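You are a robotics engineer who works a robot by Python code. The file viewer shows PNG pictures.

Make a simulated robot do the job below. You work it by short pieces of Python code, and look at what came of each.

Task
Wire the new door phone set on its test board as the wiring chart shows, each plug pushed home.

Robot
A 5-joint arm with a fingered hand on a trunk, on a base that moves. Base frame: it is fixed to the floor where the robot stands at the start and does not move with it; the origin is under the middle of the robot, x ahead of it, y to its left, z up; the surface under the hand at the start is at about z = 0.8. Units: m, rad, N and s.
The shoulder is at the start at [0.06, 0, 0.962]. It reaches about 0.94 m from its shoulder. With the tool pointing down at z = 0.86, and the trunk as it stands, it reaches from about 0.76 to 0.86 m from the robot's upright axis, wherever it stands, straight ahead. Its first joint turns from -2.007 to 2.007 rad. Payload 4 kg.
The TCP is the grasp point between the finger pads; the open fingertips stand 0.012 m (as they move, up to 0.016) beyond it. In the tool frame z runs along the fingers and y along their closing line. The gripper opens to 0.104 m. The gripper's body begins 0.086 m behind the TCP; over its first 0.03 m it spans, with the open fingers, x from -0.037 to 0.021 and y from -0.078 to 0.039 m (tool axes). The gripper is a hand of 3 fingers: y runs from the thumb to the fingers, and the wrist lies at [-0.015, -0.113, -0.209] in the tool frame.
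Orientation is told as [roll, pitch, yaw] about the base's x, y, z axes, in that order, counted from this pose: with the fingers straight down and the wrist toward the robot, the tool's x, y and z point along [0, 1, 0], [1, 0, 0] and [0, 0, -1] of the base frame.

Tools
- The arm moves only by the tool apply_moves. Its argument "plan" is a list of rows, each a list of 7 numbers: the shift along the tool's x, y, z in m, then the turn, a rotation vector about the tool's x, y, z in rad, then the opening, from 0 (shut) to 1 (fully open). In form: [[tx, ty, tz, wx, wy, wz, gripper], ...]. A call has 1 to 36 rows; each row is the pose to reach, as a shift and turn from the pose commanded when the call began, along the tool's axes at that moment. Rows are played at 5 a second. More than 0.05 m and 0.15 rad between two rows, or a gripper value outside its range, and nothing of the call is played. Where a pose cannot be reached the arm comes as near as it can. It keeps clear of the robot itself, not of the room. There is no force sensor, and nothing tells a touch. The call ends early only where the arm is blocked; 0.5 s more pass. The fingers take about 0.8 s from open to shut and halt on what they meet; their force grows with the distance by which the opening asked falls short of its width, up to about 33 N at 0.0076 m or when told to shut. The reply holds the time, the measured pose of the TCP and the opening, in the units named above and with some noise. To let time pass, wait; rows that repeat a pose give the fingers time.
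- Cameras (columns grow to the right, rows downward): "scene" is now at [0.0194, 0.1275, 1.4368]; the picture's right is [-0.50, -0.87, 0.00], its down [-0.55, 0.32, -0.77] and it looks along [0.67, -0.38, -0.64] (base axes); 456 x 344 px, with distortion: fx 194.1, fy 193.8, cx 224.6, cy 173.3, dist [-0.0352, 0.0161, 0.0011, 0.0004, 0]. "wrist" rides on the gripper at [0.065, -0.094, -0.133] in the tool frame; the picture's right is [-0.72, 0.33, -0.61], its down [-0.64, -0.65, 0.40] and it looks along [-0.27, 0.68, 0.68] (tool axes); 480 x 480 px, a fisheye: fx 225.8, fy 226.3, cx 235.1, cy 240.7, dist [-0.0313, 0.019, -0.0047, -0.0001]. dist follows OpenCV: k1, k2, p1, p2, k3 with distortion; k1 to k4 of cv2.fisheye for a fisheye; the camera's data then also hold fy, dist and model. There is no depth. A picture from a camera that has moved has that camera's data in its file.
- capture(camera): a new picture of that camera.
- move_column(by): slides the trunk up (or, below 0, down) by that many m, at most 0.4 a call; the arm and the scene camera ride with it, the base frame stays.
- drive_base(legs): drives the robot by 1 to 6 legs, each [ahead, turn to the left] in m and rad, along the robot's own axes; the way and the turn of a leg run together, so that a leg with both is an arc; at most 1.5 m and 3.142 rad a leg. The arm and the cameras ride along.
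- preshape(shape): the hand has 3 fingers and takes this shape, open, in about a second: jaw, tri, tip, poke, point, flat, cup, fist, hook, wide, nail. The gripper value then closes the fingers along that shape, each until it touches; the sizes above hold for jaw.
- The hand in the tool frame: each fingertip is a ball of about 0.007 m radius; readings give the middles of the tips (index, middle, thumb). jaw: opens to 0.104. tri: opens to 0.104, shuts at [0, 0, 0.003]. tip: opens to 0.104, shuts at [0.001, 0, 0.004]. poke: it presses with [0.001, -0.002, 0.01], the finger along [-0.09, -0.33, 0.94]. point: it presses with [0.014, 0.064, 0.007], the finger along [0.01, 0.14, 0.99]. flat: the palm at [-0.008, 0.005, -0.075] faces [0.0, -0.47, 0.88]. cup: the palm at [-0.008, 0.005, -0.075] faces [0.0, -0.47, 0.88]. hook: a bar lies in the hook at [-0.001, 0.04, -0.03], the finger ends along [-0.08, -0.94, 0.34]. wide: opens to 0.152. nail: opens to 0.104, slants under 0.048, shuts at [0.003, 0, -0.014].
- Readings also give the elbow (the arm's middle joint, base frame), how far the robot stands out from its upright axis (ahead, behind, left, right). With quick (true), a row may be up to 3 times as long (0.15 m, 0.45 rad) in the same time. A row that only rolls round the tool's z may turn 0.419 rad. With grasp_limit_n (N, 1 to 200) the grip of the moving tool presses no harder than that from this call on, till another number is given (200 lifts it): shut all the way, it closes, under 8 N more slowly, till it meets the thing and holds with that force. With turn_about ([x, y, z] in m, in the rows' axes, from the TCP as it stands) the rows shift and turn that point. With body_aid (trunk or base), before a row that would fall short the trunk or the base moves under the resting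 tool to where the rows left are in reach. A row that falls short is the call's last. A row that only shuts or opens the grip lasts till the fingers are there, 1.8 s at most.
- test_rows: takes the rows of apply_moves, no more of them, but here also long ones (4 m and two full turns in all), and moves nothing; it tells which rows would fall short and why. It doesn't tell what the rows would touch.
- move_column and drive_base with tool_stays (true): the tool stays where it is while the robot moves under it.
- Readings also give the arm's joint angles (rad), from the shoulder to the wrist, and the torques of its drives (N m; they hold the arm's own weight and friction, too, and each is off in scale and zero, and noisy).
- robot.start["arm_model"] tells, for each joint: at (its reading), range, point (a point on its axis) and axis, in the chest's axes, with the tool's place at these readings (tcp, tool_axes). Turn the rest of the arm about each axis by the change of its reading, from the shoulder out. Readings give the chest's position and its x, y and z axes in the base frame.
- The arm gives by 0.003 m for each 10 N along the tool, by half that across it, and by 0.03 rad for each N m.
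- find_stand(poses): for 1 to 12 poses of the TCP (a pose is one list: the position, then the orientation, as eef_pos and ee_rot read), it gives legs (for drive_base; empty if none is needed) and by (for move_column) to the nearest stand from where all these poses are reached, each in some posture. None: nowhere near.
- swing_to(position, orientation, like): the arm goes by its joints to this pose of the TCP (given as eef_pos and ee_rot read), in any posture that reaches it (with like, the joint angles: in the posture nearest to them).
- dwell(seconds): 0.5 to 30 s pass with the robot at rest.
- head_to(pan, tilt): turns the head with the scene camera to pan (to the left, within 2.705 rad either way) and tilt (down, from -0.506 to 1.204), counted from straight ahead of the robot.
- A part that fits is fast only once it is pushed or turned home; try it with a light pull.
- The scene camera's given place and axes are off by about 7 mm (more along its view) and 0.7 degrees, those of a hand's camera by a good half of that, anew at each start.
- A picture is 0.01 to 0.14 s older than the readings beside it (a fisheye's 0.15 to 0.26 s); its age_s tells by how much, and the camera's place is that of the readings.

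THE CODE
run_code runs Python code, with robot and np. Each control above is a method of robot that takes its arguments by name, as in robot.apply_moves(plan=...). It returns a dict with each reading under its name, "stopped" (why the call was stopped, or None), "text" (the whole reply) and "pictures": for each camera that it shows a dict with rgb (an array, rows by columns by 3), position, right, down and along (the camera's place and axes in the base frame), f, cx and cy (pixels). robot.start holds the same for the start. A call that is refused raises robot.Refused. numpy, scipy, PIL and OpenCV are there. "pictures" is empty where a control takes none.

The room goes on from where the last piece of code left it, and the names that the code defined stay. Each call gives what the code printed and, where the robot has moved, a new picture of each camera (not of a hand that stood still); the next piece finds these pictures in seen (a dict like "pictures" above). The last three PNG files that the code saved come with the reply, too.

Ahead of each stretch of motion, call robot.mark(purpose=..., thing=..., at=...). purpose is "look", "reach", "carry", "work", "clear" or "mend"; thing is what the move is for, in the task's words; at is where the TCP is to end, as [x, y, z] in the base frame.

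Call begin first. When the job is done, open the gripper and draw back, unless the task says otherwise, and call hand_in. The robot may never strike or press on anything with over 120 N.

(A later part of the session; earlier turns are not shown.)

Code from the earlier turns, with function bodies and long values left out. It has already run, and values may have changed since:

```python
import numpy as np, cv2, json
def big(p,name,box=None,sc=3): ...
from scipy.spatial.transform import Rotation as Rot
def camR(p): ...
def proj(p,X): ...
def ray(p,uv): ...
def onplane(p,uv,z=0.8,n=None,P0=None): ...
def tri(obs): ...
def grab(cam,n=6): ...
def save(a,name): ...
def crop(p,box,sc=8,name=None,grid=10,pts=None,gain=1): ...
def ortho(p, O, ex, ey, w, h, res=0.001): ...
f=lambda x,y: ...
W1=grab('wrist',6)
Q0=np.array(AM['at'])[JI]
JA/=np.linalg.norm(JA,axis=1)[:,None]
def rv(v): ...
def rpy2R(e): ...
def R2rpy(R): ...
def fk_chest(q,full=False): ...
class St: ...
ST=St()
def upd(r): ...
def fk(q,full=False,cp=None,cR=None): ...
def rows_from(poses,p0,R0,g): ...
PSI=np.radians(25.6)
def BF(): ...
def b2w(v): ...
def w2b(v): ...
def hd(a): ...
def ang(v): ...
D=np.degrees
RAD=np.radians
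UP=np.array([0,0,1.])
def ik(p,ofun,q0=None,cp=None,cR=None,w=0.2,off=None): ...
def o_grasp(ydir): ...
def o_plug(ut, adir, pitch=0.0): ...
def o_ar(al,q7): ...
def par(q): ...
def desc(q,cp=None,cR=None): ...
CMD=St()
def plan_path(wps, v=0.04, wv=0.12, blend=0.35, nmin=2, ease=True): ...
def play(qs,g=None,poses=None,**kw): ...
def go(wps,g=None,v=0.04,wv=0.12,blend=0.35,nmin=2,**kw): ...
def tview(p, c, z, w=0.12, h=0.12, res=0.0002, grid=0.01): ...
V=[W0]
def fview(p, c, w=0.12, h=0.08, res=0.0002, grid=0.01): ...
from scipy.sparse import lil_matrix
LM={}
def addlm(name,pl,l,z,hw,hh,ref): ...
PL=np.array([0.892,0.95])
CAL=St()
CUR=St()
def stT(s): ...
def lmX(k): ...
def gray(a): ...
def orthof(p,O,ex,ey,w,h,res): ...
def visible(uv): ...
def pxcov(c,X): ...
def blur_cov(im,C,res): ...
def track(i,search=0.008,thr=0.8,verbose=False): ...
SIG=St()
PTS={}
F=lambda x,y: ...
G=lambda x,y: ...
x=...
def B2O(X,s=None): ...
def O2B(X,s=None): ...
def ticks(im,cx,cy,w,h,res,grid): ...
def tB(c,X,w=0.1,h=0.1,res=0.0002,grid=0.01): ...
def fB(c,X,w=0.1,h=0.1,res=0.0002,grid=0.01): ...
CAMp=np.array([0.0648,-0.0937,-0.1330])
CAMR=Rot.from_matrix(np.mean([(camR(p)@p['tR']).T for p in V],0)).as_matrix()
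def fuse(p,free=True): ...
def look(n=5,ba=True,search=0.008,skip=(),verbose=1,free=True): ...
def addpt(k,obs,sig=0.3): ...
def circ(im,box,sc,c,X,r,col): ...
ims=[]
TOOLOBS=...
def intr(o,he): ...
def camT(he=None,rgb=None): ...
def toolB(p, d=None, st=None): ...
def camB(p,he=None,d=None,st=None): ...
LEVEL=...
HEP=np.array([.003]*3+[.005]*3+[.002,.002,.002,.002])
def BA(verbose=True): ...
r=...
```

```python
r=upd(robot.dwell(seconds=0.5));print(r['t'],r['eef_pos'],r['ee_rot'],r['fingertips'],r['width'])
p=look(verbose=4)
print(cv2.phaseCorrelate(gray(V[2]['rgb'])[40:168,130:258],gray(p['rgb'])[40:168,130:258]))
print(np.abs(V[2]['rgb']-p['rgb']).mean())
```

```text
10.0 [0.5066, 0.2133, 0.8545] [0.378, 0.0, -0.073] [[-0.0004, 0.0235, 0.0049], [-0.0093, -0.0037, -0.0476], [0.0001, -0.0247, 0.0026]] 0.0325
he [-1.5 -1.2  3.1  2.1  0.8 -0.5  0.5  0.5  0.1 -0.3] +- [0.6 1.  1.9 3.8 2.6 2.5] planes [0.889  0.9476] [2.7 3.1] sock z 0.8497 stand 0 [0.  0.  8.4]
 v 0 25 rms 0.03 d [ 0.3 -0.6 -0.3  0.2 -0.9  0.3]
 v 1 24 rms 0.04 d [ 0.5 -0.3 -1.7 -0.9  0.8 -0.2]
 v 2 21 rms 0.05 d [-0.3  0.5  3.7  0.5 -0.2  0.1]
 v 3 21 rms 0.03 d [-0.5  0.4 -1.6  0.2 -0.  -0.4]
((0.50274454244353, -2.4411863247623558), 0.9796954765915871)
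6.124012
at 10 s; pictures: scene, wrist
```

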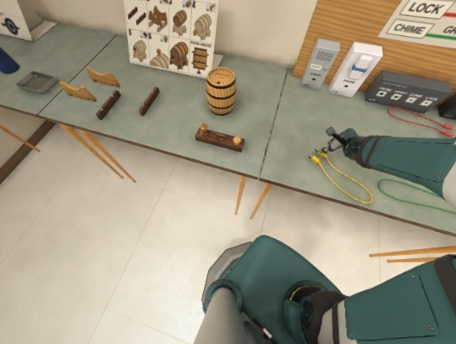

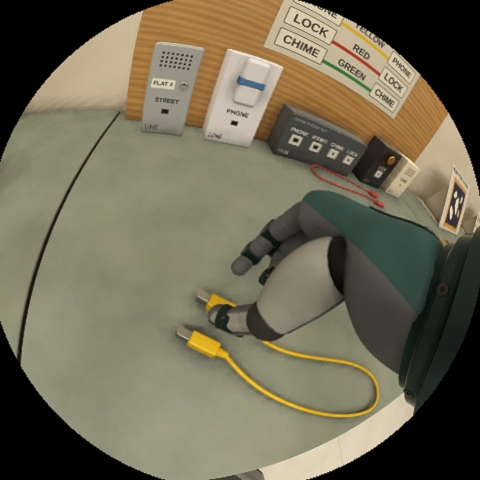

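```python
V[1]['loose']=4;V[2]['loose']=10
_look=look
def look(n=5,wait=True,**kw):
    if wait: upd(robot.dwell(seconds=0.5))
    return _look(n,**kw)
TOOLOBS=[t for i,t in enumerate(TOOLOBS) if i not in(1,4)]
BA()
for k,v in PTS.items(): print(k,v['X'].round(4),v['sd'].round(4))
# ---- model renderer: plug frame u forward, v narrow, w wide; origin at the middle of the body's front face
def raybox(o,d,lo,hi):
    with np.errstate(divide='ignore',invalid='ignore'):
        t1=(lo-o)/d;t2=(hi-o)/d
    tn=np.minimum(t1,t2);tf=np.maximum(t1,t2);ax=tn.argmax(1);t=tn.max(1);hit=(t<tf.min(1))&(t>0)
    return np.where(hit,t,np.inf),ax
def raycone(o,d,u0,u1,r0,r1):
    k=(r1-r0)/(u1-u0);ro=r0+k*(o[0]-u0)
    a=d[:,1]**2+d[:,2]**2-(k*d[:,0])**2;b=o[1]*d[:,1]+o[2]*d[:,2]-k*d[:,0]*ro;c=o[1]**2+o[2]**2-ro**2
    disc=b*b-a*c;t=(-b-np.sqrt(np.maximum(disc,0)))/a;u=o[0]+t*d[:,0]
    t=np.where((disc>0)&(u>u0)&(u<u1)&(t>0),t,np.inf);f=np.zeros(len(d),int)
    for uc,rc in((u0,r0),(u1,r1)):
        tc=(uc-o[0])/d[:,0];ok=((o[1]+tc*d[:,1])**2+(o[2]+tc*d[:,2])**2<rc*rc)&(tc<t)&(tc>0);t=np.where(ok,tc,t);f=np.where(ok,1,f)
    return t,f
FLAT=dict(kind='flat',L=0.025,W=0.012,H=0.015,Ls=0.011,Ws=0.008,Hs=0.011,Lr=0.011,r1=0.005,r0=0.0032)
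def labels(M,o,d):
    if M['kind']=='flat':
        tb,ab=raybox(o,d,np.array([-M['L'],-M['W']/2,-M['H']/2]),np.array([0,M['W']/2,M['H']/2]))
        ts,as_=raybox(o,d,np.array([-0.001,-M['Ws']/2,-M['Hs']/2]),np.array([M['Ls'],M['Ws']/2,M['Hs']/2]))
    else:
        tb,ab=raycone(o,d,-M['L'],0,M['W']/2,M['W']/2+1e-7);ts,as_=raycone(o,d,-0.001,M['Ls'],M['Ws']/2,M['Ws']/2+1e-7)
    tr,_=raycone(o,d,-M['L']-M['Lr'],-M['L']+1e-4,M['r0'],M['r1'])
    T=np.c_[tb,ts,tr];w=T.argmin(1);lab=np.choose(w,[1+ab,4+as_,np.full(len(d),7)])
    return np.where(np.isfinite(T.min(1)),lab,0)
def wire(M):
    segs=[]
    def box(u0,u1,w,h):
        c=[np.array([u,a*w/2,b*h/2]) for u in(u0,u1) for a,b in((1,1),(1,-1),(-1,-1),(-1,1))]
        for i in range(4): segs.extend([(c[i],c[(i+1)%4]),(c[4+i],c[4+(i+1)%4]),(c[i],c[4+i])])
    def ring(u,r):
        t=np.linspace(0,2*np.pi,17);c=[np.array([u,r*np.cos(a),r*np.sin(a)]) for a in t];segs.extend(zip(c[:-1],c[1:]))
    if M['kind']=='flat': box(-M['L'],0,M['W'],M['H']);box(0,M['Ls'],M['Ws'],M['Hs'])
    else:
        for u,r in((-M['L'],M['W']/2),(0,M['W']/2),(0,M['Ws']/2),(M['Ls'],M['Ws']/2)): ring(u,r)
        segs.append((np.array([-M['L'],0,0]),np.array([M['Ls'],0,0])))
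    ring(-M['L']-M['Lr'],M['r0']);return segs
def overlay(c,M,P,R,half=32,sc=10,pts=None,raw=False,cen=None):
    u=proj(c,P-R[:,0]*0.008)[0] if cen is None else cen;box=(int(u[0])-half,int(u[1])-half,int(u[0])+half,int(u[1])+half);im=crop(c,box,sc,grid=10,pts=pts);im0=im.copy()
    for a,b in wire(M):
        uv=(proj(c,[P+R@a,P+R@b])-box[:2])*sc;cv2.line(im,tuple(np.round(uv[0]*16).astype(int)),tuple(np.round(uv[1]*16).astype(int)),(255,0,255),1,cv2.LINE_AA,4)
    return np.vstack([im0,im]) if raw else im
def Rz(a): return rv([0,0,a])
class Fit:
    # photometric fit in one view; mask(uv) tells which pixels count
    def __init__(s,c,M,P,R,occl=None,ss=3,margin=4,blur=0.75,chroma=False):
        uv=proj(c,[P+R@a for sg in wire(M) for a in sg]);x0,y0=np.floor(uv.min(0)-margin-3).astype(int);x1,y1=np.ceil(uv.max(0)+margin+3).astype(int)
        x0=max(x0,0);y0=max(y0,0);x1=min(x1,480);y1=min(y1,480)
        s.c=c;s.ss=ss;s.blur=blur;s.sh=(y1-y0,x1-x0);s.box=(x0,y0,x1,y1)
        gx,gy=np.meshgrid(x0-0.5+(np.arange((x1-x0)*ss)+0.5)/ss,y0-0.5+(np.arange((y1-y0)*ss)+0.5)/ss);s.rays=ray(c,np.c_[gx.ravel(),gy.ravel()])
        s.img=np.asarray(c['rgb'],np.float32)[y0:y1,x0:x1]
        A=s.layers(M,P,R);m=cv2.dilate((A[...,0]<0.5).astype(np.uint8),cv2.getStructuringElement(cv2.MORPH_ELLIPSE,(2*margin+1,)*2))>0
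        px,py=np.meshgrid(np.arange(x0,x1),np.arange(y0,y1))
        ue=proj(c,P+R@np.array([-M['L']-M['Lr'],0,0]))[0];m&=np.hypot(px-ue[0],py-ue[1])>margin+3.5
        if occl is not None: m&=~occl[y0:y1,x0:x1]
        s.m=m;s.px=(px-px.mean())/20;s.py=(py-py.mean())/20
        s.Cm=np.array([[0.12,0.2,0.06],[1,-1,0],[0.5,0.5,-1]]).T if chroma else np.array([[0.3,0.55,0.15],[0.8,-0.8,0],[0.4,0.4,-0.8]]).T
    def layers(s,M,P,R):
        lab=labels(M,R.T@(s.c['position']-P),s.rays@R).reshape(s.sh[0]*s.ss,s.sh[1]*s.ss)
        A=[cv2.resize(cv2.GaussianBlur((lab==k).astype(np.float32),(0,0),s.blur*s.ss),s.sh[::-1],interpolation=cv2.INTER_AREA) for k in range(8)]
        return np.stack(A,-1)
    def res(s,M,P,R):
        A=s.layers(M,P,R);b=A[...,:1];A=np.concatenate([A,b*s.px[...,None],b*s.py[...,None]],-1)[s.m];Y=s.img[s.m]@s.Cm
        co=np.linalg.solve(A.T@A+1e-2*np.eye(A.shape[1]),A.T@Y);return (A@co-Y).ravel()/8
def gn(fun,x0,steps,it=12):
    x=np.array(x0,float);steps=np.array(steps,float)
    for k in range(it):
        f=fun(x);J=np.array([(fun(x+np.eye(len(x))[i]*steps[i])-fun(x-np.eye(len(x))[i]*steps[i]))/2 for i in range(len(x))]).T
        w=1/np.sqrt(1+(f/2)**2);d=-np.linalg.solve((J.T*w)@J+0.05*np.eye(len(x)),(J.T*w)@f);d=d/max(1,np.abs(d).max()/4);x=x+d*steps
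        if np.abs(d).max()<0.05: break
    return x,np.sqrt(np.mean(fun(x)**2))
P0=np.array([0.520,0.001,0.807]);a0=RAD(60)
fits=[Fit(camB(V[i]),FLAT,P0,Rz(a0),chroma=True) for i in(0,1,2,3)]
keys=['L','W','H','Ls','Ws','Hs','r1']
def unpack(x): return dict(FLAT,**dict(zip(keys,x[6:]))),x[:3],Rz(x[3])@rv([x[4],x[5],0])
for rep in range(2):
    x,e=gn(lambda x:np.concatenate([f.res(*unpack(x)) for f in fits]+[x[4:6]/0.005]),np.r_[P0,a0,0,0,[FLAT[k] for k in keys]] if rep==0 else x,[4e-4]*3+[0.02]*3+[5e-4]*7)
    fits=[Fit(camB(V[i]),*unpack(x),chroma=True) for i in(0,1,2,3)]
print(x[:3].round(4),D(x[3:6]).round(1),dict(zip(keys,(x[6:]*1e3).round(1))),e)
save(np.hstack([overlay(camB(V[i]),*unpack(x),sc=8,raw=True) for i in(0,1,3)]),'a.png')
```

```text
he [-1.3 -1.4  1.2  2.6  0.2  0.2  0.1  0.2  0.4 -0.1] +- [0.7 1.  2.1 4.  2.8 2.8] planes [0.8837 0.9417] [3.1 3.5] sock z 0.8549 stand 0 [0.  0.  8.8]
 v 0 25 rms 0.03 d [ 0.1 -0.1 -0.1  0.1 -0.5  0.4]
 v 1 24 rms 0.04 d [ 0.8 -0.7 -0.3 -1.2  1.2 -0.1]
 v 2 21 rms 0.05 d [-0.1  0.2  5.9 -0.2  1.3 -0. ]
 v 3 21 rms 0.03 d [-0.1  0.1  0.1  0.   0.2 -0.5]
fl [0.5136 0.0042 0.8209] [0.0015 0.0014 0.0031]
fr [ 0.5244 -0.0014  0.8205] [0.0015 0.0014 0.0031]
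rr [ 0.5119 -0.0233  0.8195] [0.0014 0.0014 0.003 ]
rl [ 0.5019 -0.0169  0.8187] [0.0014 0.0014 0.0031]
[0.5197 0.0013 0.8114] [59.4 -4.2  0.5] {'L': np.float64(24.9), 'W': np.float64(12.2), 'H': np.float64(16.4), 'Ls': np.float64(12.9), 'Ws': np.float64(8.2), 'Hs': np.float64(14.4), 'r1': np.float64(4.1)} 0.5671643237524456
at 10 s; pictures: a.png
```

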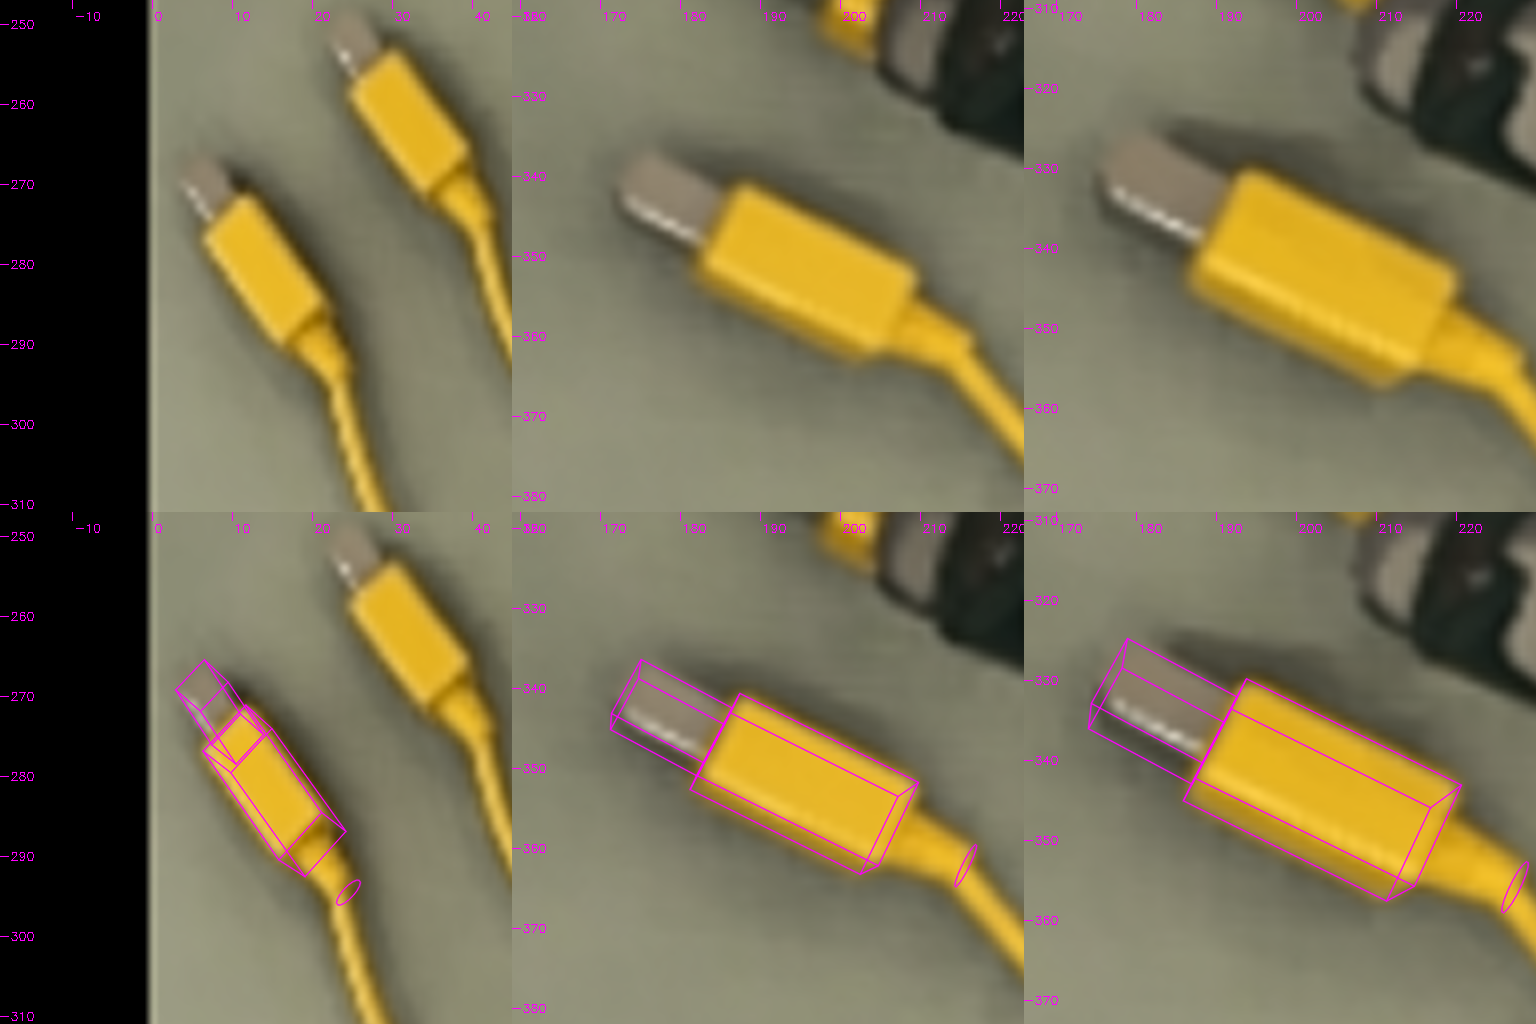

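```python
FLAT.update(L=0.025,W=0.012,H=0.016,Ls=0.012,Ws=0.008,Hs=0.012,r1=0.0042,Lr=0.010,r0=0.003)
ZT=0.8034
def polymask(polys):
    m=np.zeros((480,480),np.uint8)
    for P in polys: cv2.fillPoly(m,[np.round(np.array(P)*16).astype(np.int32)],1,shift=4)
    return m>0
def fit_table(views,M,P0,a0,occl=None,free_z=False,show='a.png',sc=8):
    x=np.r_[P0[:2],a0,P0[2]]
    up=lambda x:(M,np.array([x[0],x[1],x[3] if free_z else P0[2]]),Rz(x[2]))
    for rep in range(2):
        fits=[Fit(camB(V[i]),*up(x),occl=(occl or {}).get(i),chroma=True) for i in views]
        x,e=gn(lambda x:np.concatenate([f.res(*up(x)) for f in fits]),x,[5e-4,5e-4,0.02,5e-4])
    print('plug front',up(x)[1].round(4),'dir %.1f'%D(x[2]),'rms %.2f'%e)
    if show: save(np.hstack([overlay(camB(V[i]),*up(x),sc=sc,raw=True) for i in views]),show)
    return up(x)[1],x[2]
P,a=fit_table([0,3],FLAT,np.array([0.555,-0.019,ZT+0.008]),RAD(60),occl={3:polymask([[(204,318),(207,308),(213,303),(225,302),(260,296),(260,345),(204,345)]])})
PIN=np.array([0,0,0.0035])  # middle between the fingertip balls, tool frame
def sth(): return CAL.stand[CUR.stand][2]
def grasp_q(Xb,ydir,q0=None): return ik(B2O(Xb),o_grasp(ydir-sth()),q0,off=PIN)
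G1=P-Rz(a)[:,0]*0.0135;G1[2]=ZT+0.009
q,e=grasp_q(G1,a-np.pi/2);print(desc(q),e)
qm,e=grasp_q(G1+UP*0.022,a-np.pi/2,q)
```

```text
plug front [ 0.5544 -0.0184  0.8114] dir 60.0 rms 0.57
q [-0.37  0.27  2.29 -0.15  0.59] tcp [ 0.548 -0.03   0.816] tilt 21.9 ytilt -0.0 ydir -30.5 wrist [ 0.404 -0.052  1.004] elbow [ 0.178 -0.035  1.28 ] cam [0.473 0.027 0.963] 5.355454536636756e-13
at 10 s; pictures: a.png
```

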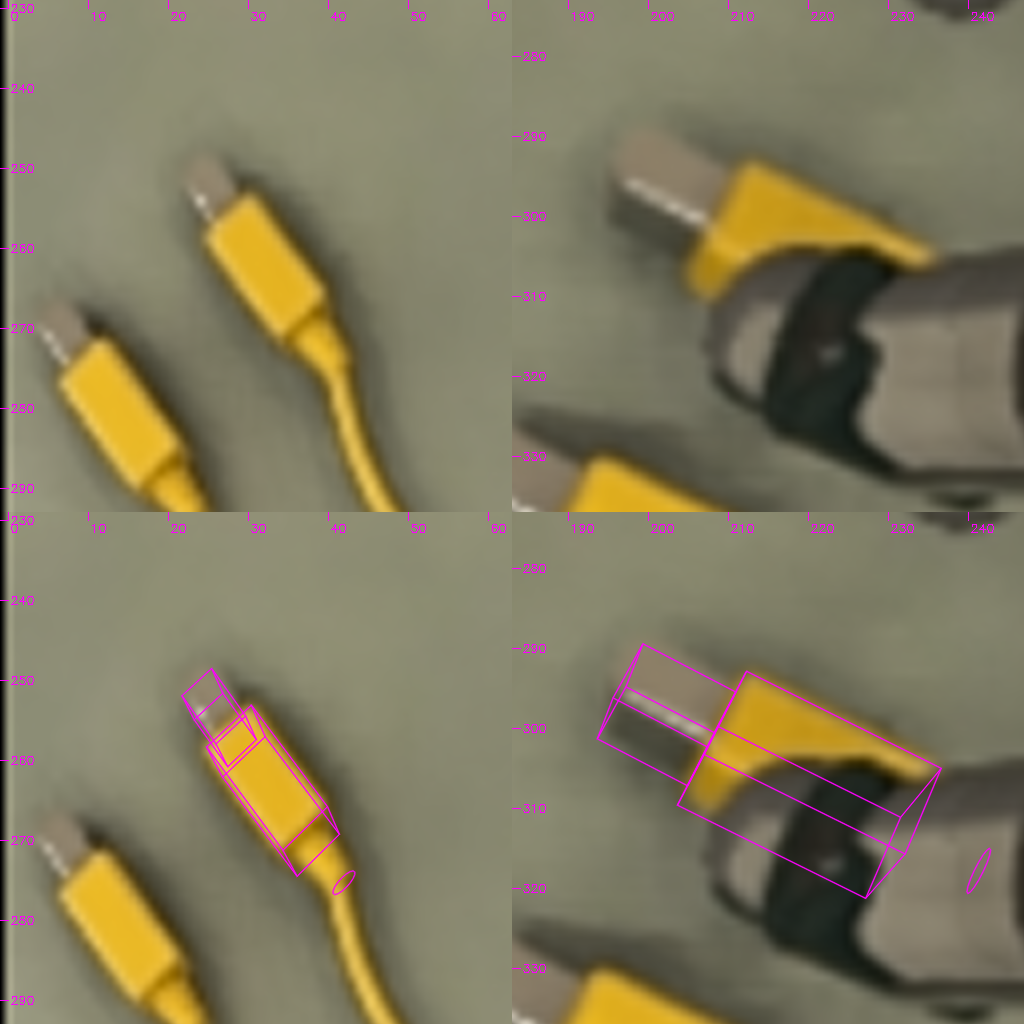

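```python
G1=P-Rz(a)[:,0]*0.015;G1[2]=ZT+0.0095
q,e=grasp_q(G1,a-np.pi/2-RAD(4));print(desc(q),e)
qm,e=grasp_q(G1+UP*0.022,a-np.pi/2-RAD(4),q)
qs=plan_path([par(qm),par(q)],v=0.012);print(len(qs))
r=play(qs,g=[0.25]+[0.2]*(len(qs)-1));print(r['joint torques'],r['fingertips'])
p=look(verbose=2);print(ST.r['eef_pos'],ST.r['joint torques'],ST.r['fingertips'],ST.r['width'])
c=camB(p);save(overlay(c,FLAT,P,Rz(a),half=55,sc=7,raw=True),'a.png')
```

```text
q [-0.37  0.26  2.32 -0.21  0.68] tcp [ 0.547 -0.031  0.816] tilt 25.7 ytilt -0.0 ydir -34.5 wrist [ 0.395 -0.053  0.998] elbow [ 0.177 -0.036  1.28 ] cam [0.47  0.023 0.964] 1.5433732070135875e-10
5
t 11.5 tcp(b) [ 0.5481 -0.0333  0.8242]  meas-cmd mm [ 0.6 -2.   8.1] mrad [  2. -11.   3.] w 0.0193 chest z 0.9619
[0.11, 0.33, 0.19, 4.24, 0.1, 3.06, -0.48] [[0.0013, 0.012, 0.0031], [-0.0094, -0.0028, -0.0476], [-0.0005, -0.0177, 0.0035]]
he [-1.4 -1.3  1.5  2.5  0.3  0.6  0.4  0.1  0.4 -0.2] +- [0.7 1.  2.1 3.8 2.7 2.5] planes [0.8857 0.944 ] [2.7 3. ] sock z 0.8532 stand 0 [0.  0.  9.4]
 v 3 21 rms 0.03 d [-0.1  0.4 -0.6 -0.4  0.3 -0.7]
 v 4 18 rms 0.03 d [-0.2 -0.1  0.8  0.8 -0.4  0.5]
[0.5063, 0.2081, 0.8143] [-0.63, -7.36, 0.25, -8.67, 0.07, -0.75, 0.14] [[0.0003, 0.0189, 0.0034], [-0.0094, -0.0028, -0.0476], [-0.0001, -0.0185, 0.0032]] 0.0208
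at 12 s; pictures: scene, wrist, a.png
```

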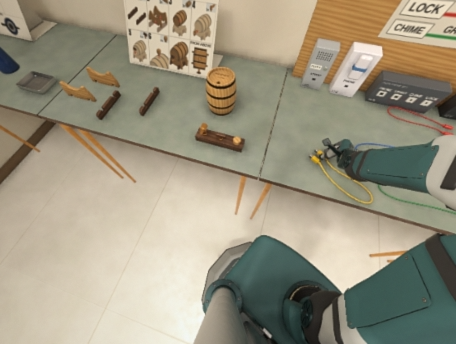

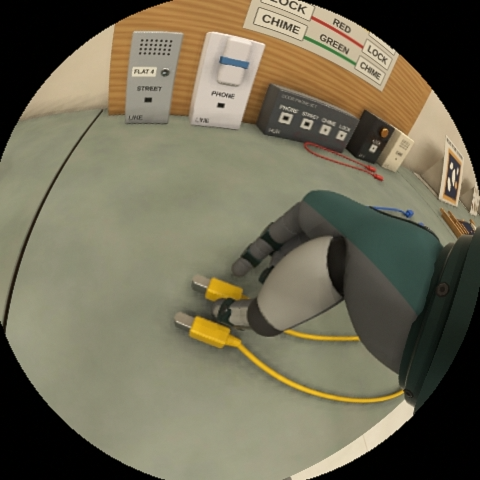

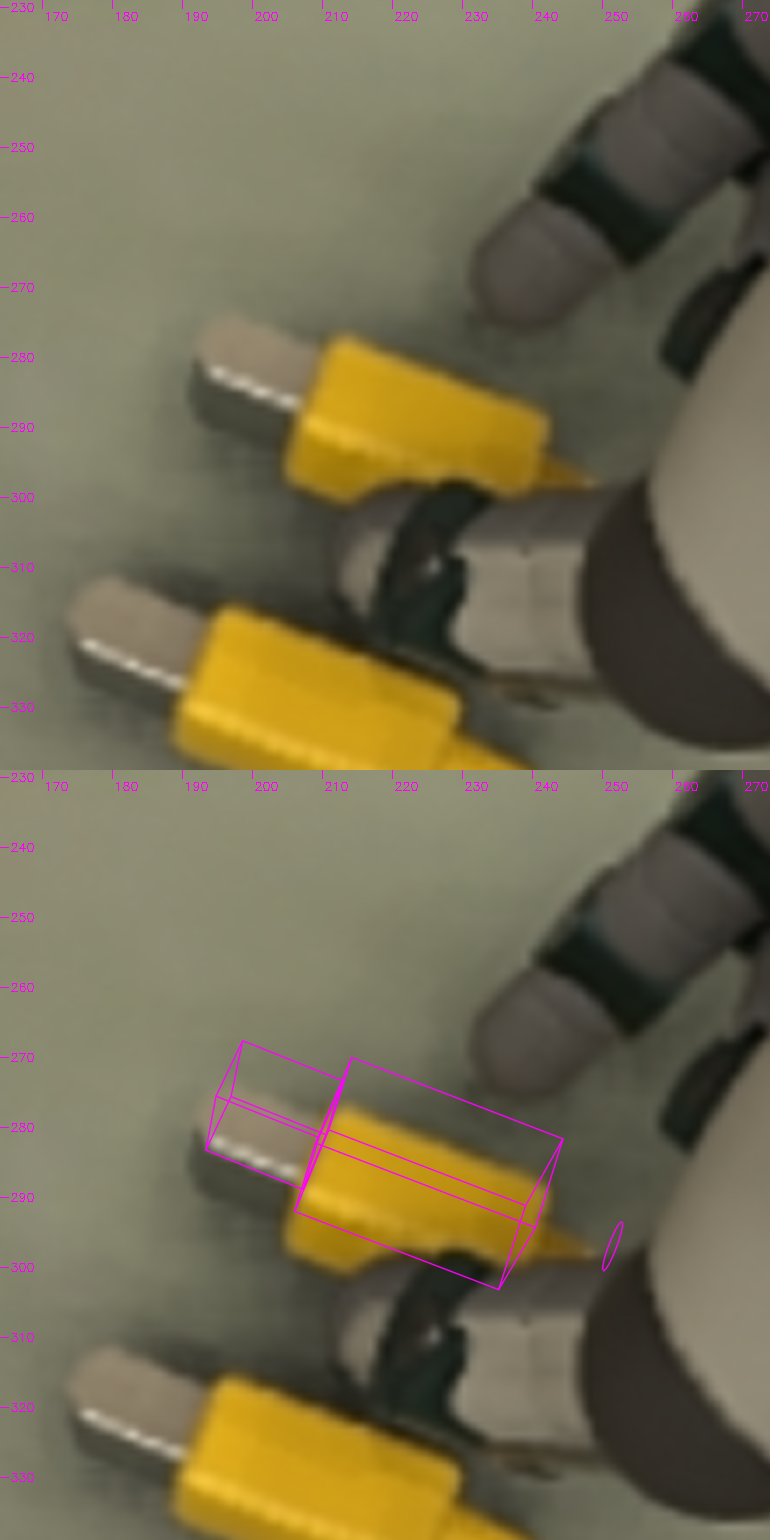

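```python
V[4]['loose']=5
p=look(verbose=2);print(ST.r['t'],ST.r['eef_pos'],ST.r['joint torques'],ST.r['fingertips'],ST.r['width'],w2b(ST.p-CMD.p))
c=camB(p)
P2=np.array([0.5197,0.0013,0.8114])
u=proj(c,P)[0]+[10,15]
im=np.hstack([overlay(c,FLAT,P,Rz(a),half=55,sc=7,cen=u),overlay(c,FLAT,P2,Rz(RAD(59.4)),half=55,sc=7,cen=u)])
box=(int(u[0])-55,int(u[1])-55)
for X in np.array(ST.r['fingertips'])[[0,2]]: circ(im,box,7,camT(),X,0.007,(0,255,255))
save(im,'a.png')
print('tool y dir',D(ang(ST.R[:,1])),'pinch',O2B(ST.p+ST.R@PIN),G1)
```

```text
he [-1.4 -1.3  1.5  2.3  0.1  0.3  0.5  0.1  0.5 -0.2] +- [0.7 1.  2.1 3.7 2.7 2.5] planes [0.8856 0.9439] [2.7 3. ] sock z 0.8531 stand 0 [0.  0.  9.2]
 v 4 18 rms 0.03 d [-0.4 -0.2  0.8  0.8 -0.3  0.5]
 v 5 19 rms 0.02 d [-0.   0.   0.8  0.7 -0.2  0.4]
12.6 [0.5062, 0.2081, 0.8145] [-0.63, -7.2, 0.48, -8.35, 0.12, -0.91, 0.13] [[0.0005, 0.018, 0.0045], [-0.0094, -0.0028, -0.0476], [-0.0001, -0.0185, 0.0032]] 0.0205 [-0.00107344  0.00029692 -0.00155275]
tool y dir -34.308958485988505 pinch [ 0.54570515 -0.03121642  0.81133787] [ 0.54687227 -0.03143409  0.8129    ]
at 13 s; pictures: scene, wrist, a.png
```

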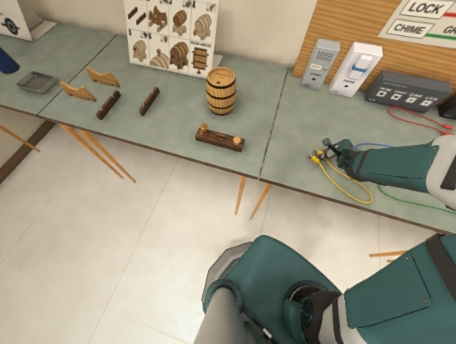

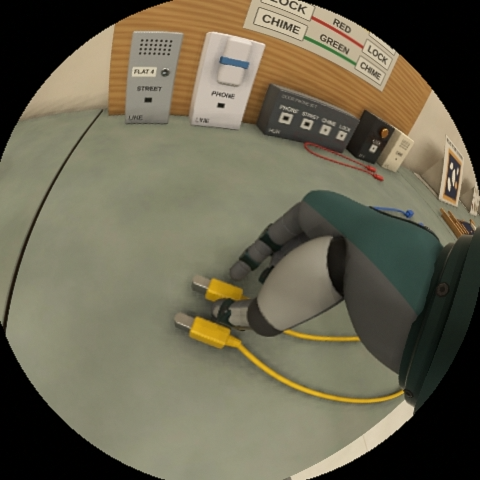

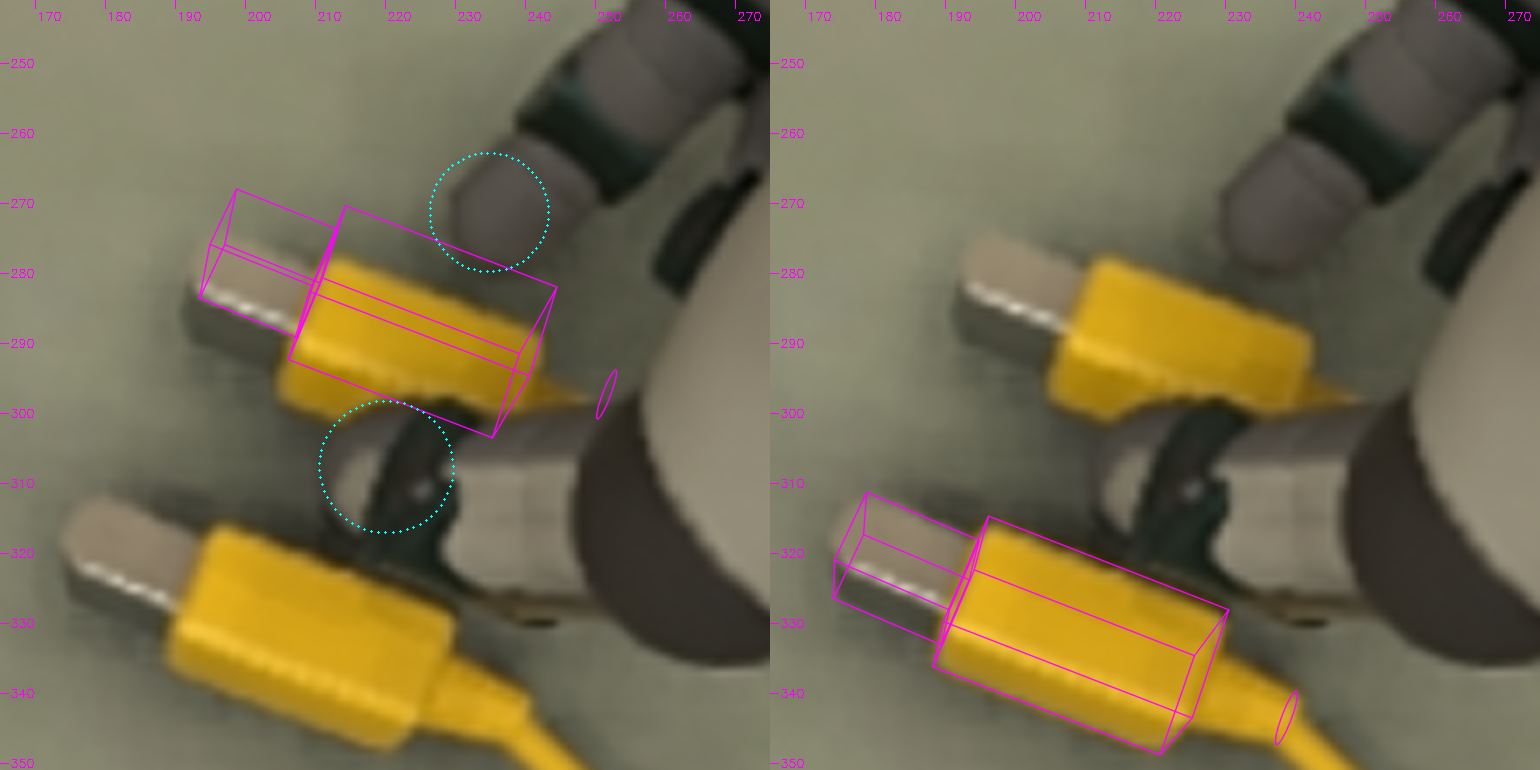

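```python
occ={5:polymask([[(209,310),(212,301),(218,297),(229,296),(236,299),(262,296),(262,345),(209,345)],[(226,262),(250,262),(250,282),(226,282)]])}
P2n,a2=fit_table([0,3,5],FLAT,P2,RAD(59.4),occl={5:polymask([[(209,310),(262,296),(262,331),(232,329),(212,320)]])},free_z=True,show=None)
P,a=fit_table([5],FLAT,np.r_[(P+0.006*Rz(a)[:,1])[:2],P2n[2]],a,occl=occ)
tp,tR=toolB(V[5]);print('plug in tool',tR.T@(P-Rz(a)[:,0]*0.015-tp),tR.T@Rz(a)[:,0])
```

```text
plug front [0.5198 0.0013 0.8096] dir 59.8 rms 0.81
plug front [ 0.5496 -0.0159  0.8096] dir 59.4 rms 0.99
plug in tool [-0.00170362 -0.00478434  0.00657796] [ 0.90160106 -0.05533992  0.42901401]
at 13 s; pictures: a.png
```

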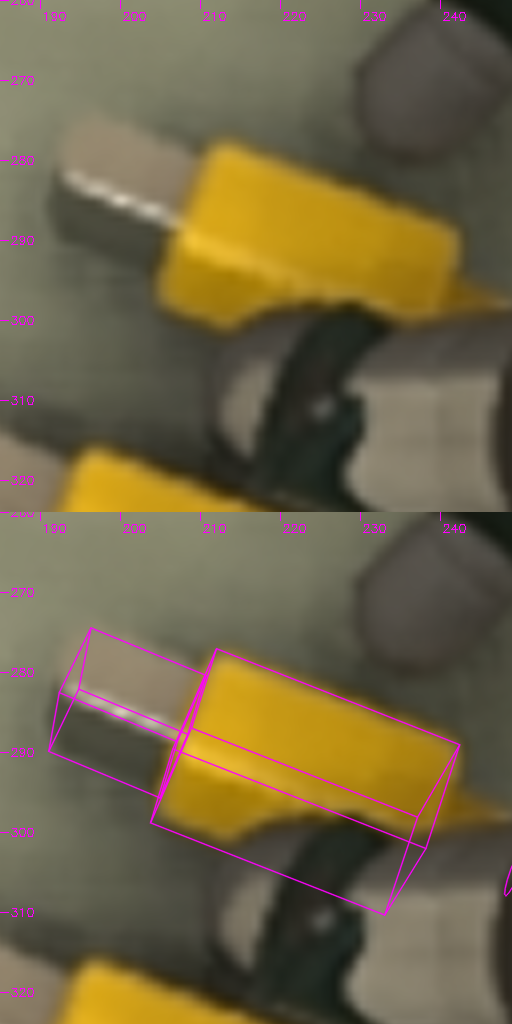

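```python
ZT=0.8016
off=toolB(V[5])[0]-O2B(CMD.p);print(off)
G1=P-Rz(a)[:,0]*0.015-off;G1[2]=ZT+0.010-off[2]
q,e=grasp_q(G1,a-np.pi/2-RAD(4))
qs=plan_path([par(q)],v=0.004,nmin=2)[-2:]
r=play(qs+[q],g=[0.2,0.2,0.0],grasp_limit_n=8);print(r['fingertips'],r['joint torques'])
p=look(verbose=1,free=False);print(ST.r['fingertips'],ST.r['width'],ST.r['joint torques'])
save(overlay(camB(p),FLAT,P,Rz(a),half=45,sc=8,raw=True),'a.png')
```

```text
[-0.0007281   0.00016918  0.00024291]
t 14.4 tcp(b) [ 0.5431 -0.0288  0.8149]  meas-cmd mm [-0.3  0.1  0.4] mrad [-4.  8. -1.] w 0.0068 chest z 0.9611
[[0.001, 0.0092, 0.0044], [-0.0089, -0.0027, -0.0513], [0.0005, -0.013, 0.0034]] [-1.29, -6.79, 0.05, -7.84, 0.08, -0.87, 0.12]
he [-1.4 -1.3  1.5  2.4 -0.   0.3  0.5  0.   0.5 -0.2] +- [0.7 1.  2.1 3.7 2.7 2.5] planes [0.8858 0.9441] [2.6 3. ] sock z 0.8529 stand 0 [0.  0.  9.5]
 v 6 19 rms 0.05 d [-0.2 -0.3  0.8  0.1 -1.   1.2]
[[0.0007, 0.0092, 0.0049], [-0.0089, -0.0025, -0.055], [0.0005, -0.013, 0.0034]] 0.0069 [-0.96, -7.13, 0.31, -8.21, 0.09, -0.87, 0.11]
at 15 s; pictures: scene, wrist, a.png
```

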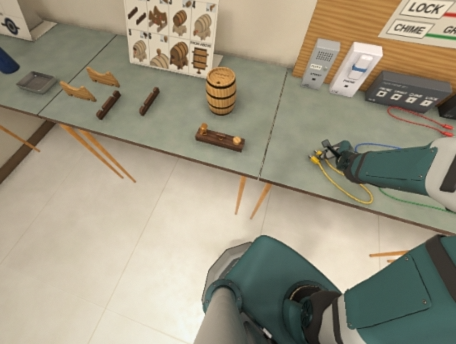

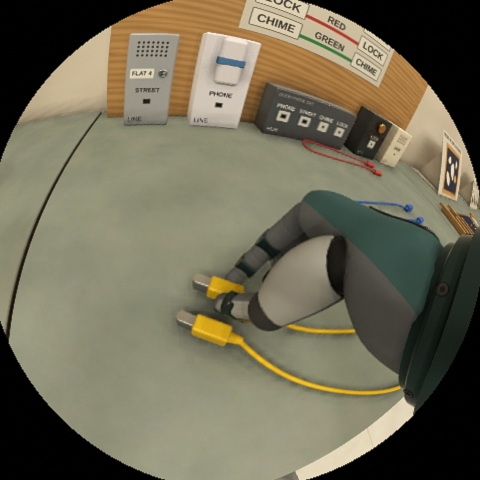

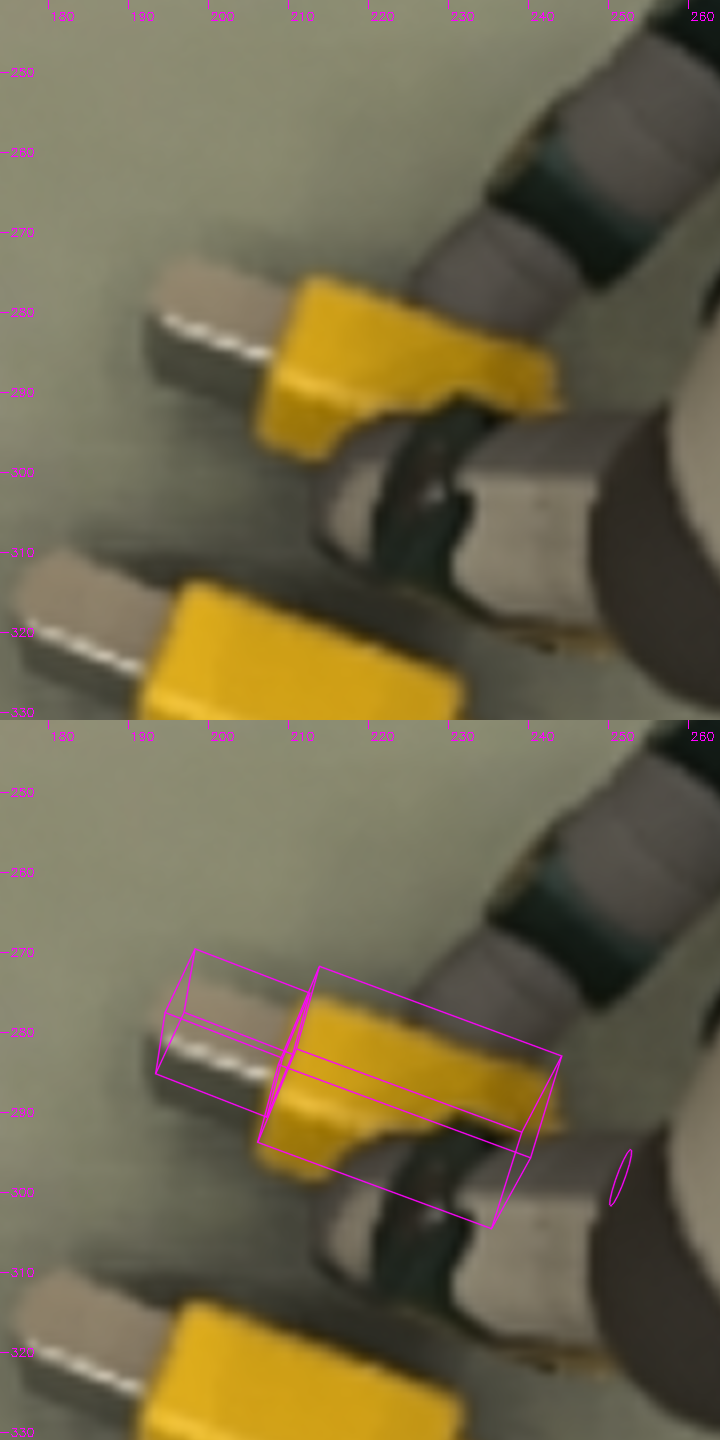

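```python
def chest_at(b,z=None):  # b=(n,l,heading) in the nominal board frame
    return np.r_[b2w([b[0],b[1],0])[:2],ST.cp[2] if z is None else z],Rz(b[2]+PSI)
def sim_legs(b,legs,n=8):
    out=[np.array(b,float)]
    for d,t in legs:
        for k in range(n):
            x,y,h=out[-1];dd=d/n;tt=t/n;c=dd*np.sinc(tt/2/np.pi)
            out.append(np.array([x+c*np.cos(h+tt/2),y+c*np.sin(h+tt/2),h+tt]))
    return np.array(out)
def baseb(): return np.r_[w2b([*ST.base[:2],0])[:2],ST.base[2]-PSI]
def o_full(Rd): return lambda R,q:Rot.from_matrix(R.T@Rd).as_rotvec()
ALV=Q0[1]+Q0[2]+Q0[3]+np.arccos(-JA[4][2])   # pitch sum with the roll axis upright
# insertion pose: plug along the board normal, closing line upright, index below
def q_insert(S,ut,vt,Pt,cp=None,cR=None,q0=None,pitch=0.):
    # Pt: plug origin in tool; vt: plug's narrow axis in tool (about +y), to point down
    return ik(S,lambda R,q:[np.arcsin((R@ut)[2])-pitch,np.arcsin((R@np.cross(ut,vt))[2])],q0 if q0 is not None else [-0.5,1.2,0.8,0.2,0.0],cp,cR,off=Pt)
SOCK=lambda k:np.r_[PL[0],LM[k]['lz']]
for b in[(0.11,-0.56,0),(0.11,-0.56,-0.5),(0.11,-0.56,0.5),(0.11,-0.52,0)]:
    cp,cR=chest_at(b);s=''
    for k in('phone','hP','hS'):
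        ut=np.array([np.cos(1.1),-0.05,np.sin(1.1)]);ut/=np.linalg.norm(ut);vt=np.array([0,1.,0]);vt-=ut*(ut@vt)
        q,e=q_insert(B2O(SOCK(k)),ut,vt,PIN+ut*0.015,cp,cR);R=fk(q,cp=cp,cR=cR)[1]
        s+=' %s phi %.1f elbow %.2f e %.4f;'%(k,D(1.1-ang(R@ut)-sth()),q[2],e)
    print(b,s)
print(desc(q,cp,cR))
qc,e=ik(b2w([0.59,-0.25,0.865]),o_ar(ALV,0.1));print(desc(qc),e);Pc,Rc=fk(qc)
legs=[[0,RAD(-80)],[0.585,RAD(54)],[0,RAD(51.6)]]
path=sim_legs(baseb(),legs,5);qq=qc
for b in path:
    cp,cR=chest_at(b);qq,e=ik(Pc,o_full(Rc),qq,cp,cR);print(b[:2].round(3),round(D(b[2])),qq.round(2),round(e,4))
```

```text
(0.11, -0.56, 0)  phone phi 2.4 elbow 0.67 e 0.0000; hP phi 11.0 elbow 1.20 e 0.0000; hS phi 14.8 elbow 1.32 e 0.0000;
(0.11, -0.56, -0.5)  phone phi 1.2 elbow 0.30 e 0.0018; hP phi 9.4 elbow 1.09 e 0.0000; hS phi 13.0 elbow 1.23 e 0.0000;
(0.11, -0.56, 0.5)  phone phi 4.4 elbow 0.77 e 0.0000; hP phi 59.7 elbow 1.48 e 0.0256; hS phi 17.0 elbow 1.34 e 0.0000;
(0.11, -0.52, 0)  phone phi 4.8 elbow 0.88 e 0.0000; hP phi 13.7 elbow 1.29 e 0.0000; hS phi 17.7 elbow 1.39 e 0.0000;
q [-0.29  1.27  1.39 -1.78  0.03] tcp [ 0.871 -0.292  0.853] tilt 153.0 ytilt 87.1 ydir -135.2 wrist [ 0.681 -0.366  0.73 ] elbow [ 0.491 -0.423  1.026] cam [ 0.728 -0.267  0.755]
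q [-0.02  0.78  1.1   1.25  0.1 ] tcp [ 0.59  -0.25   0.865] tilt -0.0 ytilt -37.0 ydir -30.2 wrist [ 0.613 -0.281  1.1  ] elbow [ 0.296 -0.136  1.175] cam [ 0.627 -0.196  1.028] 1.89871141031972e-09
[ 0.001 -0.   ] -26 [-0.02  0.78  1.11  1.25  0.1 ] 0.0
[ 0.001 -0.   ] -42 [-0.32  0.79  1.09  1.26  0.13] 0.0
[ 0.001 -0.   ] -58 [-0.63  0.82  1.04  1.28  0.15] 0.0
[ 0.001 -0.   ] -74 [-0.92  0.87  0.96  1.32  0.17] 0.0
[ 0.001 -0.   ] -90 [-1.22  0.93  0.83  1.37  0.18] 0.0
[ 0.001 -0.   ] -106 [-1.5   1.03  0.66  1.46  0.19] 0.0
[-0.02  -0.115] -95 [-1.49  0.92  0.87  1.36  0.36] 0.0
[-0.018 -0.232] -84 [-1.48  0.82  1.03  1.29  0.54] 0.0
[ 0.005 -0.346] -73 [-1.48  0.74  1.17  1.22  0.73] 0.0
[ 0.049 -0.454] -62 [-1.49  0.67  1.3   1.17  0.93] 0.0
[ 0.113 -0.552] -52 [-1.5   0.61  1.4   1.13  1.13] 0.0
[ 0.113 -0.552] -41 [-1.32  0.58  1.45  1.11  1.13] 0.0
[ 0.113 -0.552] -31 [-1.13  0.55  1.5   1.09  1.12] 0.0
[ 0.113 -0.552] -21 [-0.94  0.52  1.54  1.07  1.11] 0.0
[ 0.113 -0.552] -10 [-0.75  0.5   1.58  1.06  1.1 ] 0.0
[ 0.113 -0.552] 0 [-0.55  0.48  1.61  1.05  1.08] 0.0
at 15 s; pictures: none, as the robot has not moved
```

```python
def Rplug(phi,gam=0.,rho=0.):
    # columns u, v (narrow, about -y), w in the tool frame
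    u=np.array([np.cos(phi),0,np.sin(phi)]);v=np.array([0,-1.,0]);R=np.c_[u,v,np.cross(u,v)]
    return R@rv([0,0,gam])@rv([rho,0,0])
THUMB=[(212,304),(213.5,299),(217,294.5),(222,292),(230,290),(236,291),(262,290),(262,345),(205,345),(205,312)]
INDEX=[(222,277.5),(226,270),(234,262),(262,250),(262,290),(246,290),(245,283),(234,280)]
def hand_pose(x,M): R=Rplug(*x[3:6]);return M,x[:3]+R[:,0]*0.015,R
def fit_hand(i,M,x0,polys,yc=None,show='a.png',sy=0.0005,chroma=True,prior=None,margin=4):
    c=camT(rgb=V[i]['rgb']);x=np.array(x0,float);occ=polymask(polys)
    if yc is None: yc=V[i]['tips'][[0,2],1].mean()
    pr=np.array([0.3,0.3,0.3]) if prior is None else np.array(prior)
    for rep in range(2):
        f=Fit(c,*hand_pose(x,M),occl=occ,chroma=chroma,margin=margin)
        x,e=gn(lambda x:np.r_[f.res(*hand_pose(x,M)),4*(x[1]-yc)/sy,4*(x[3:6]-x0[3:6])/pr],x,[3e-4]*3+[0.015,0.015,0.025],it=15)
    print('grip point mm',(x[:3]*1e3).round(1),'phi %.1f gam %.1f rho %.1f'%tuple(D(x[3:6])),'rms %.2f'%e,'yc %.1f'%(yc*1e3))
    if show:
        im=overlay(c,*hand_pose(x,M),half=36,sc=10,raw=True);u=proj(c,hand_pose(x,M)[1]-hand_pose(x,M)[2][:,0]*0.008)[0];b=np.array([int(u[0])-36,int(u[1])-36])
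        im=np.hstack([im[:720],im[720:]])
        for Pp in polys: cv2.polylines(im,[np.round((np.array(Pp)-b)*10+[720,0]).astype(np.int32)],True,(0,255,255),1)
        save(im,show)
    return x
xh=fit_hand(6,FLAT,np.array([-0.001,-0.002,0.005,RAD(25),0,0]),[THUMB,INDEX])
# the same fit for the upright plug before closing, as a check on the method
x5=fit_hand(5,FLAT,np.array([-0.0017,-0.0048,0.0066,RAD(25),RAD(3),0]),[[(209,310),(212,301),(218,297),(229,296),(236,299),(262,296),(262,345),(209,345)],[(226,262),(250,262),(250,282),(226,282)]],yc=-0.0048,show='b.png')
tp,tR=toolB(V[6]);print('in board',tp+tR@hand_pose(xh,FLAT)[1],(tR@hand_pose(xh,FLAT)[2]).round(3))
```

```text
grip point mm [-1.6 -1.8  6.6] phi 27.2 gam 3.7 rho -8.8 rms 0.85 yc -1.9
grip point mm [-1.4 -4.5  5.9] phi 26.1 gam 3.2 rho -9.1 rms 0.80 yc -4.8
in board [ 0.54789444 -0.01501724  0.8085567 ] [[ 0.514 -0.849 -0.121]
 [ 0.857  0.507  0.085]
 [-0.011 -0.148  0.989]]
at 15 s; pictures: a.png, b.png
```

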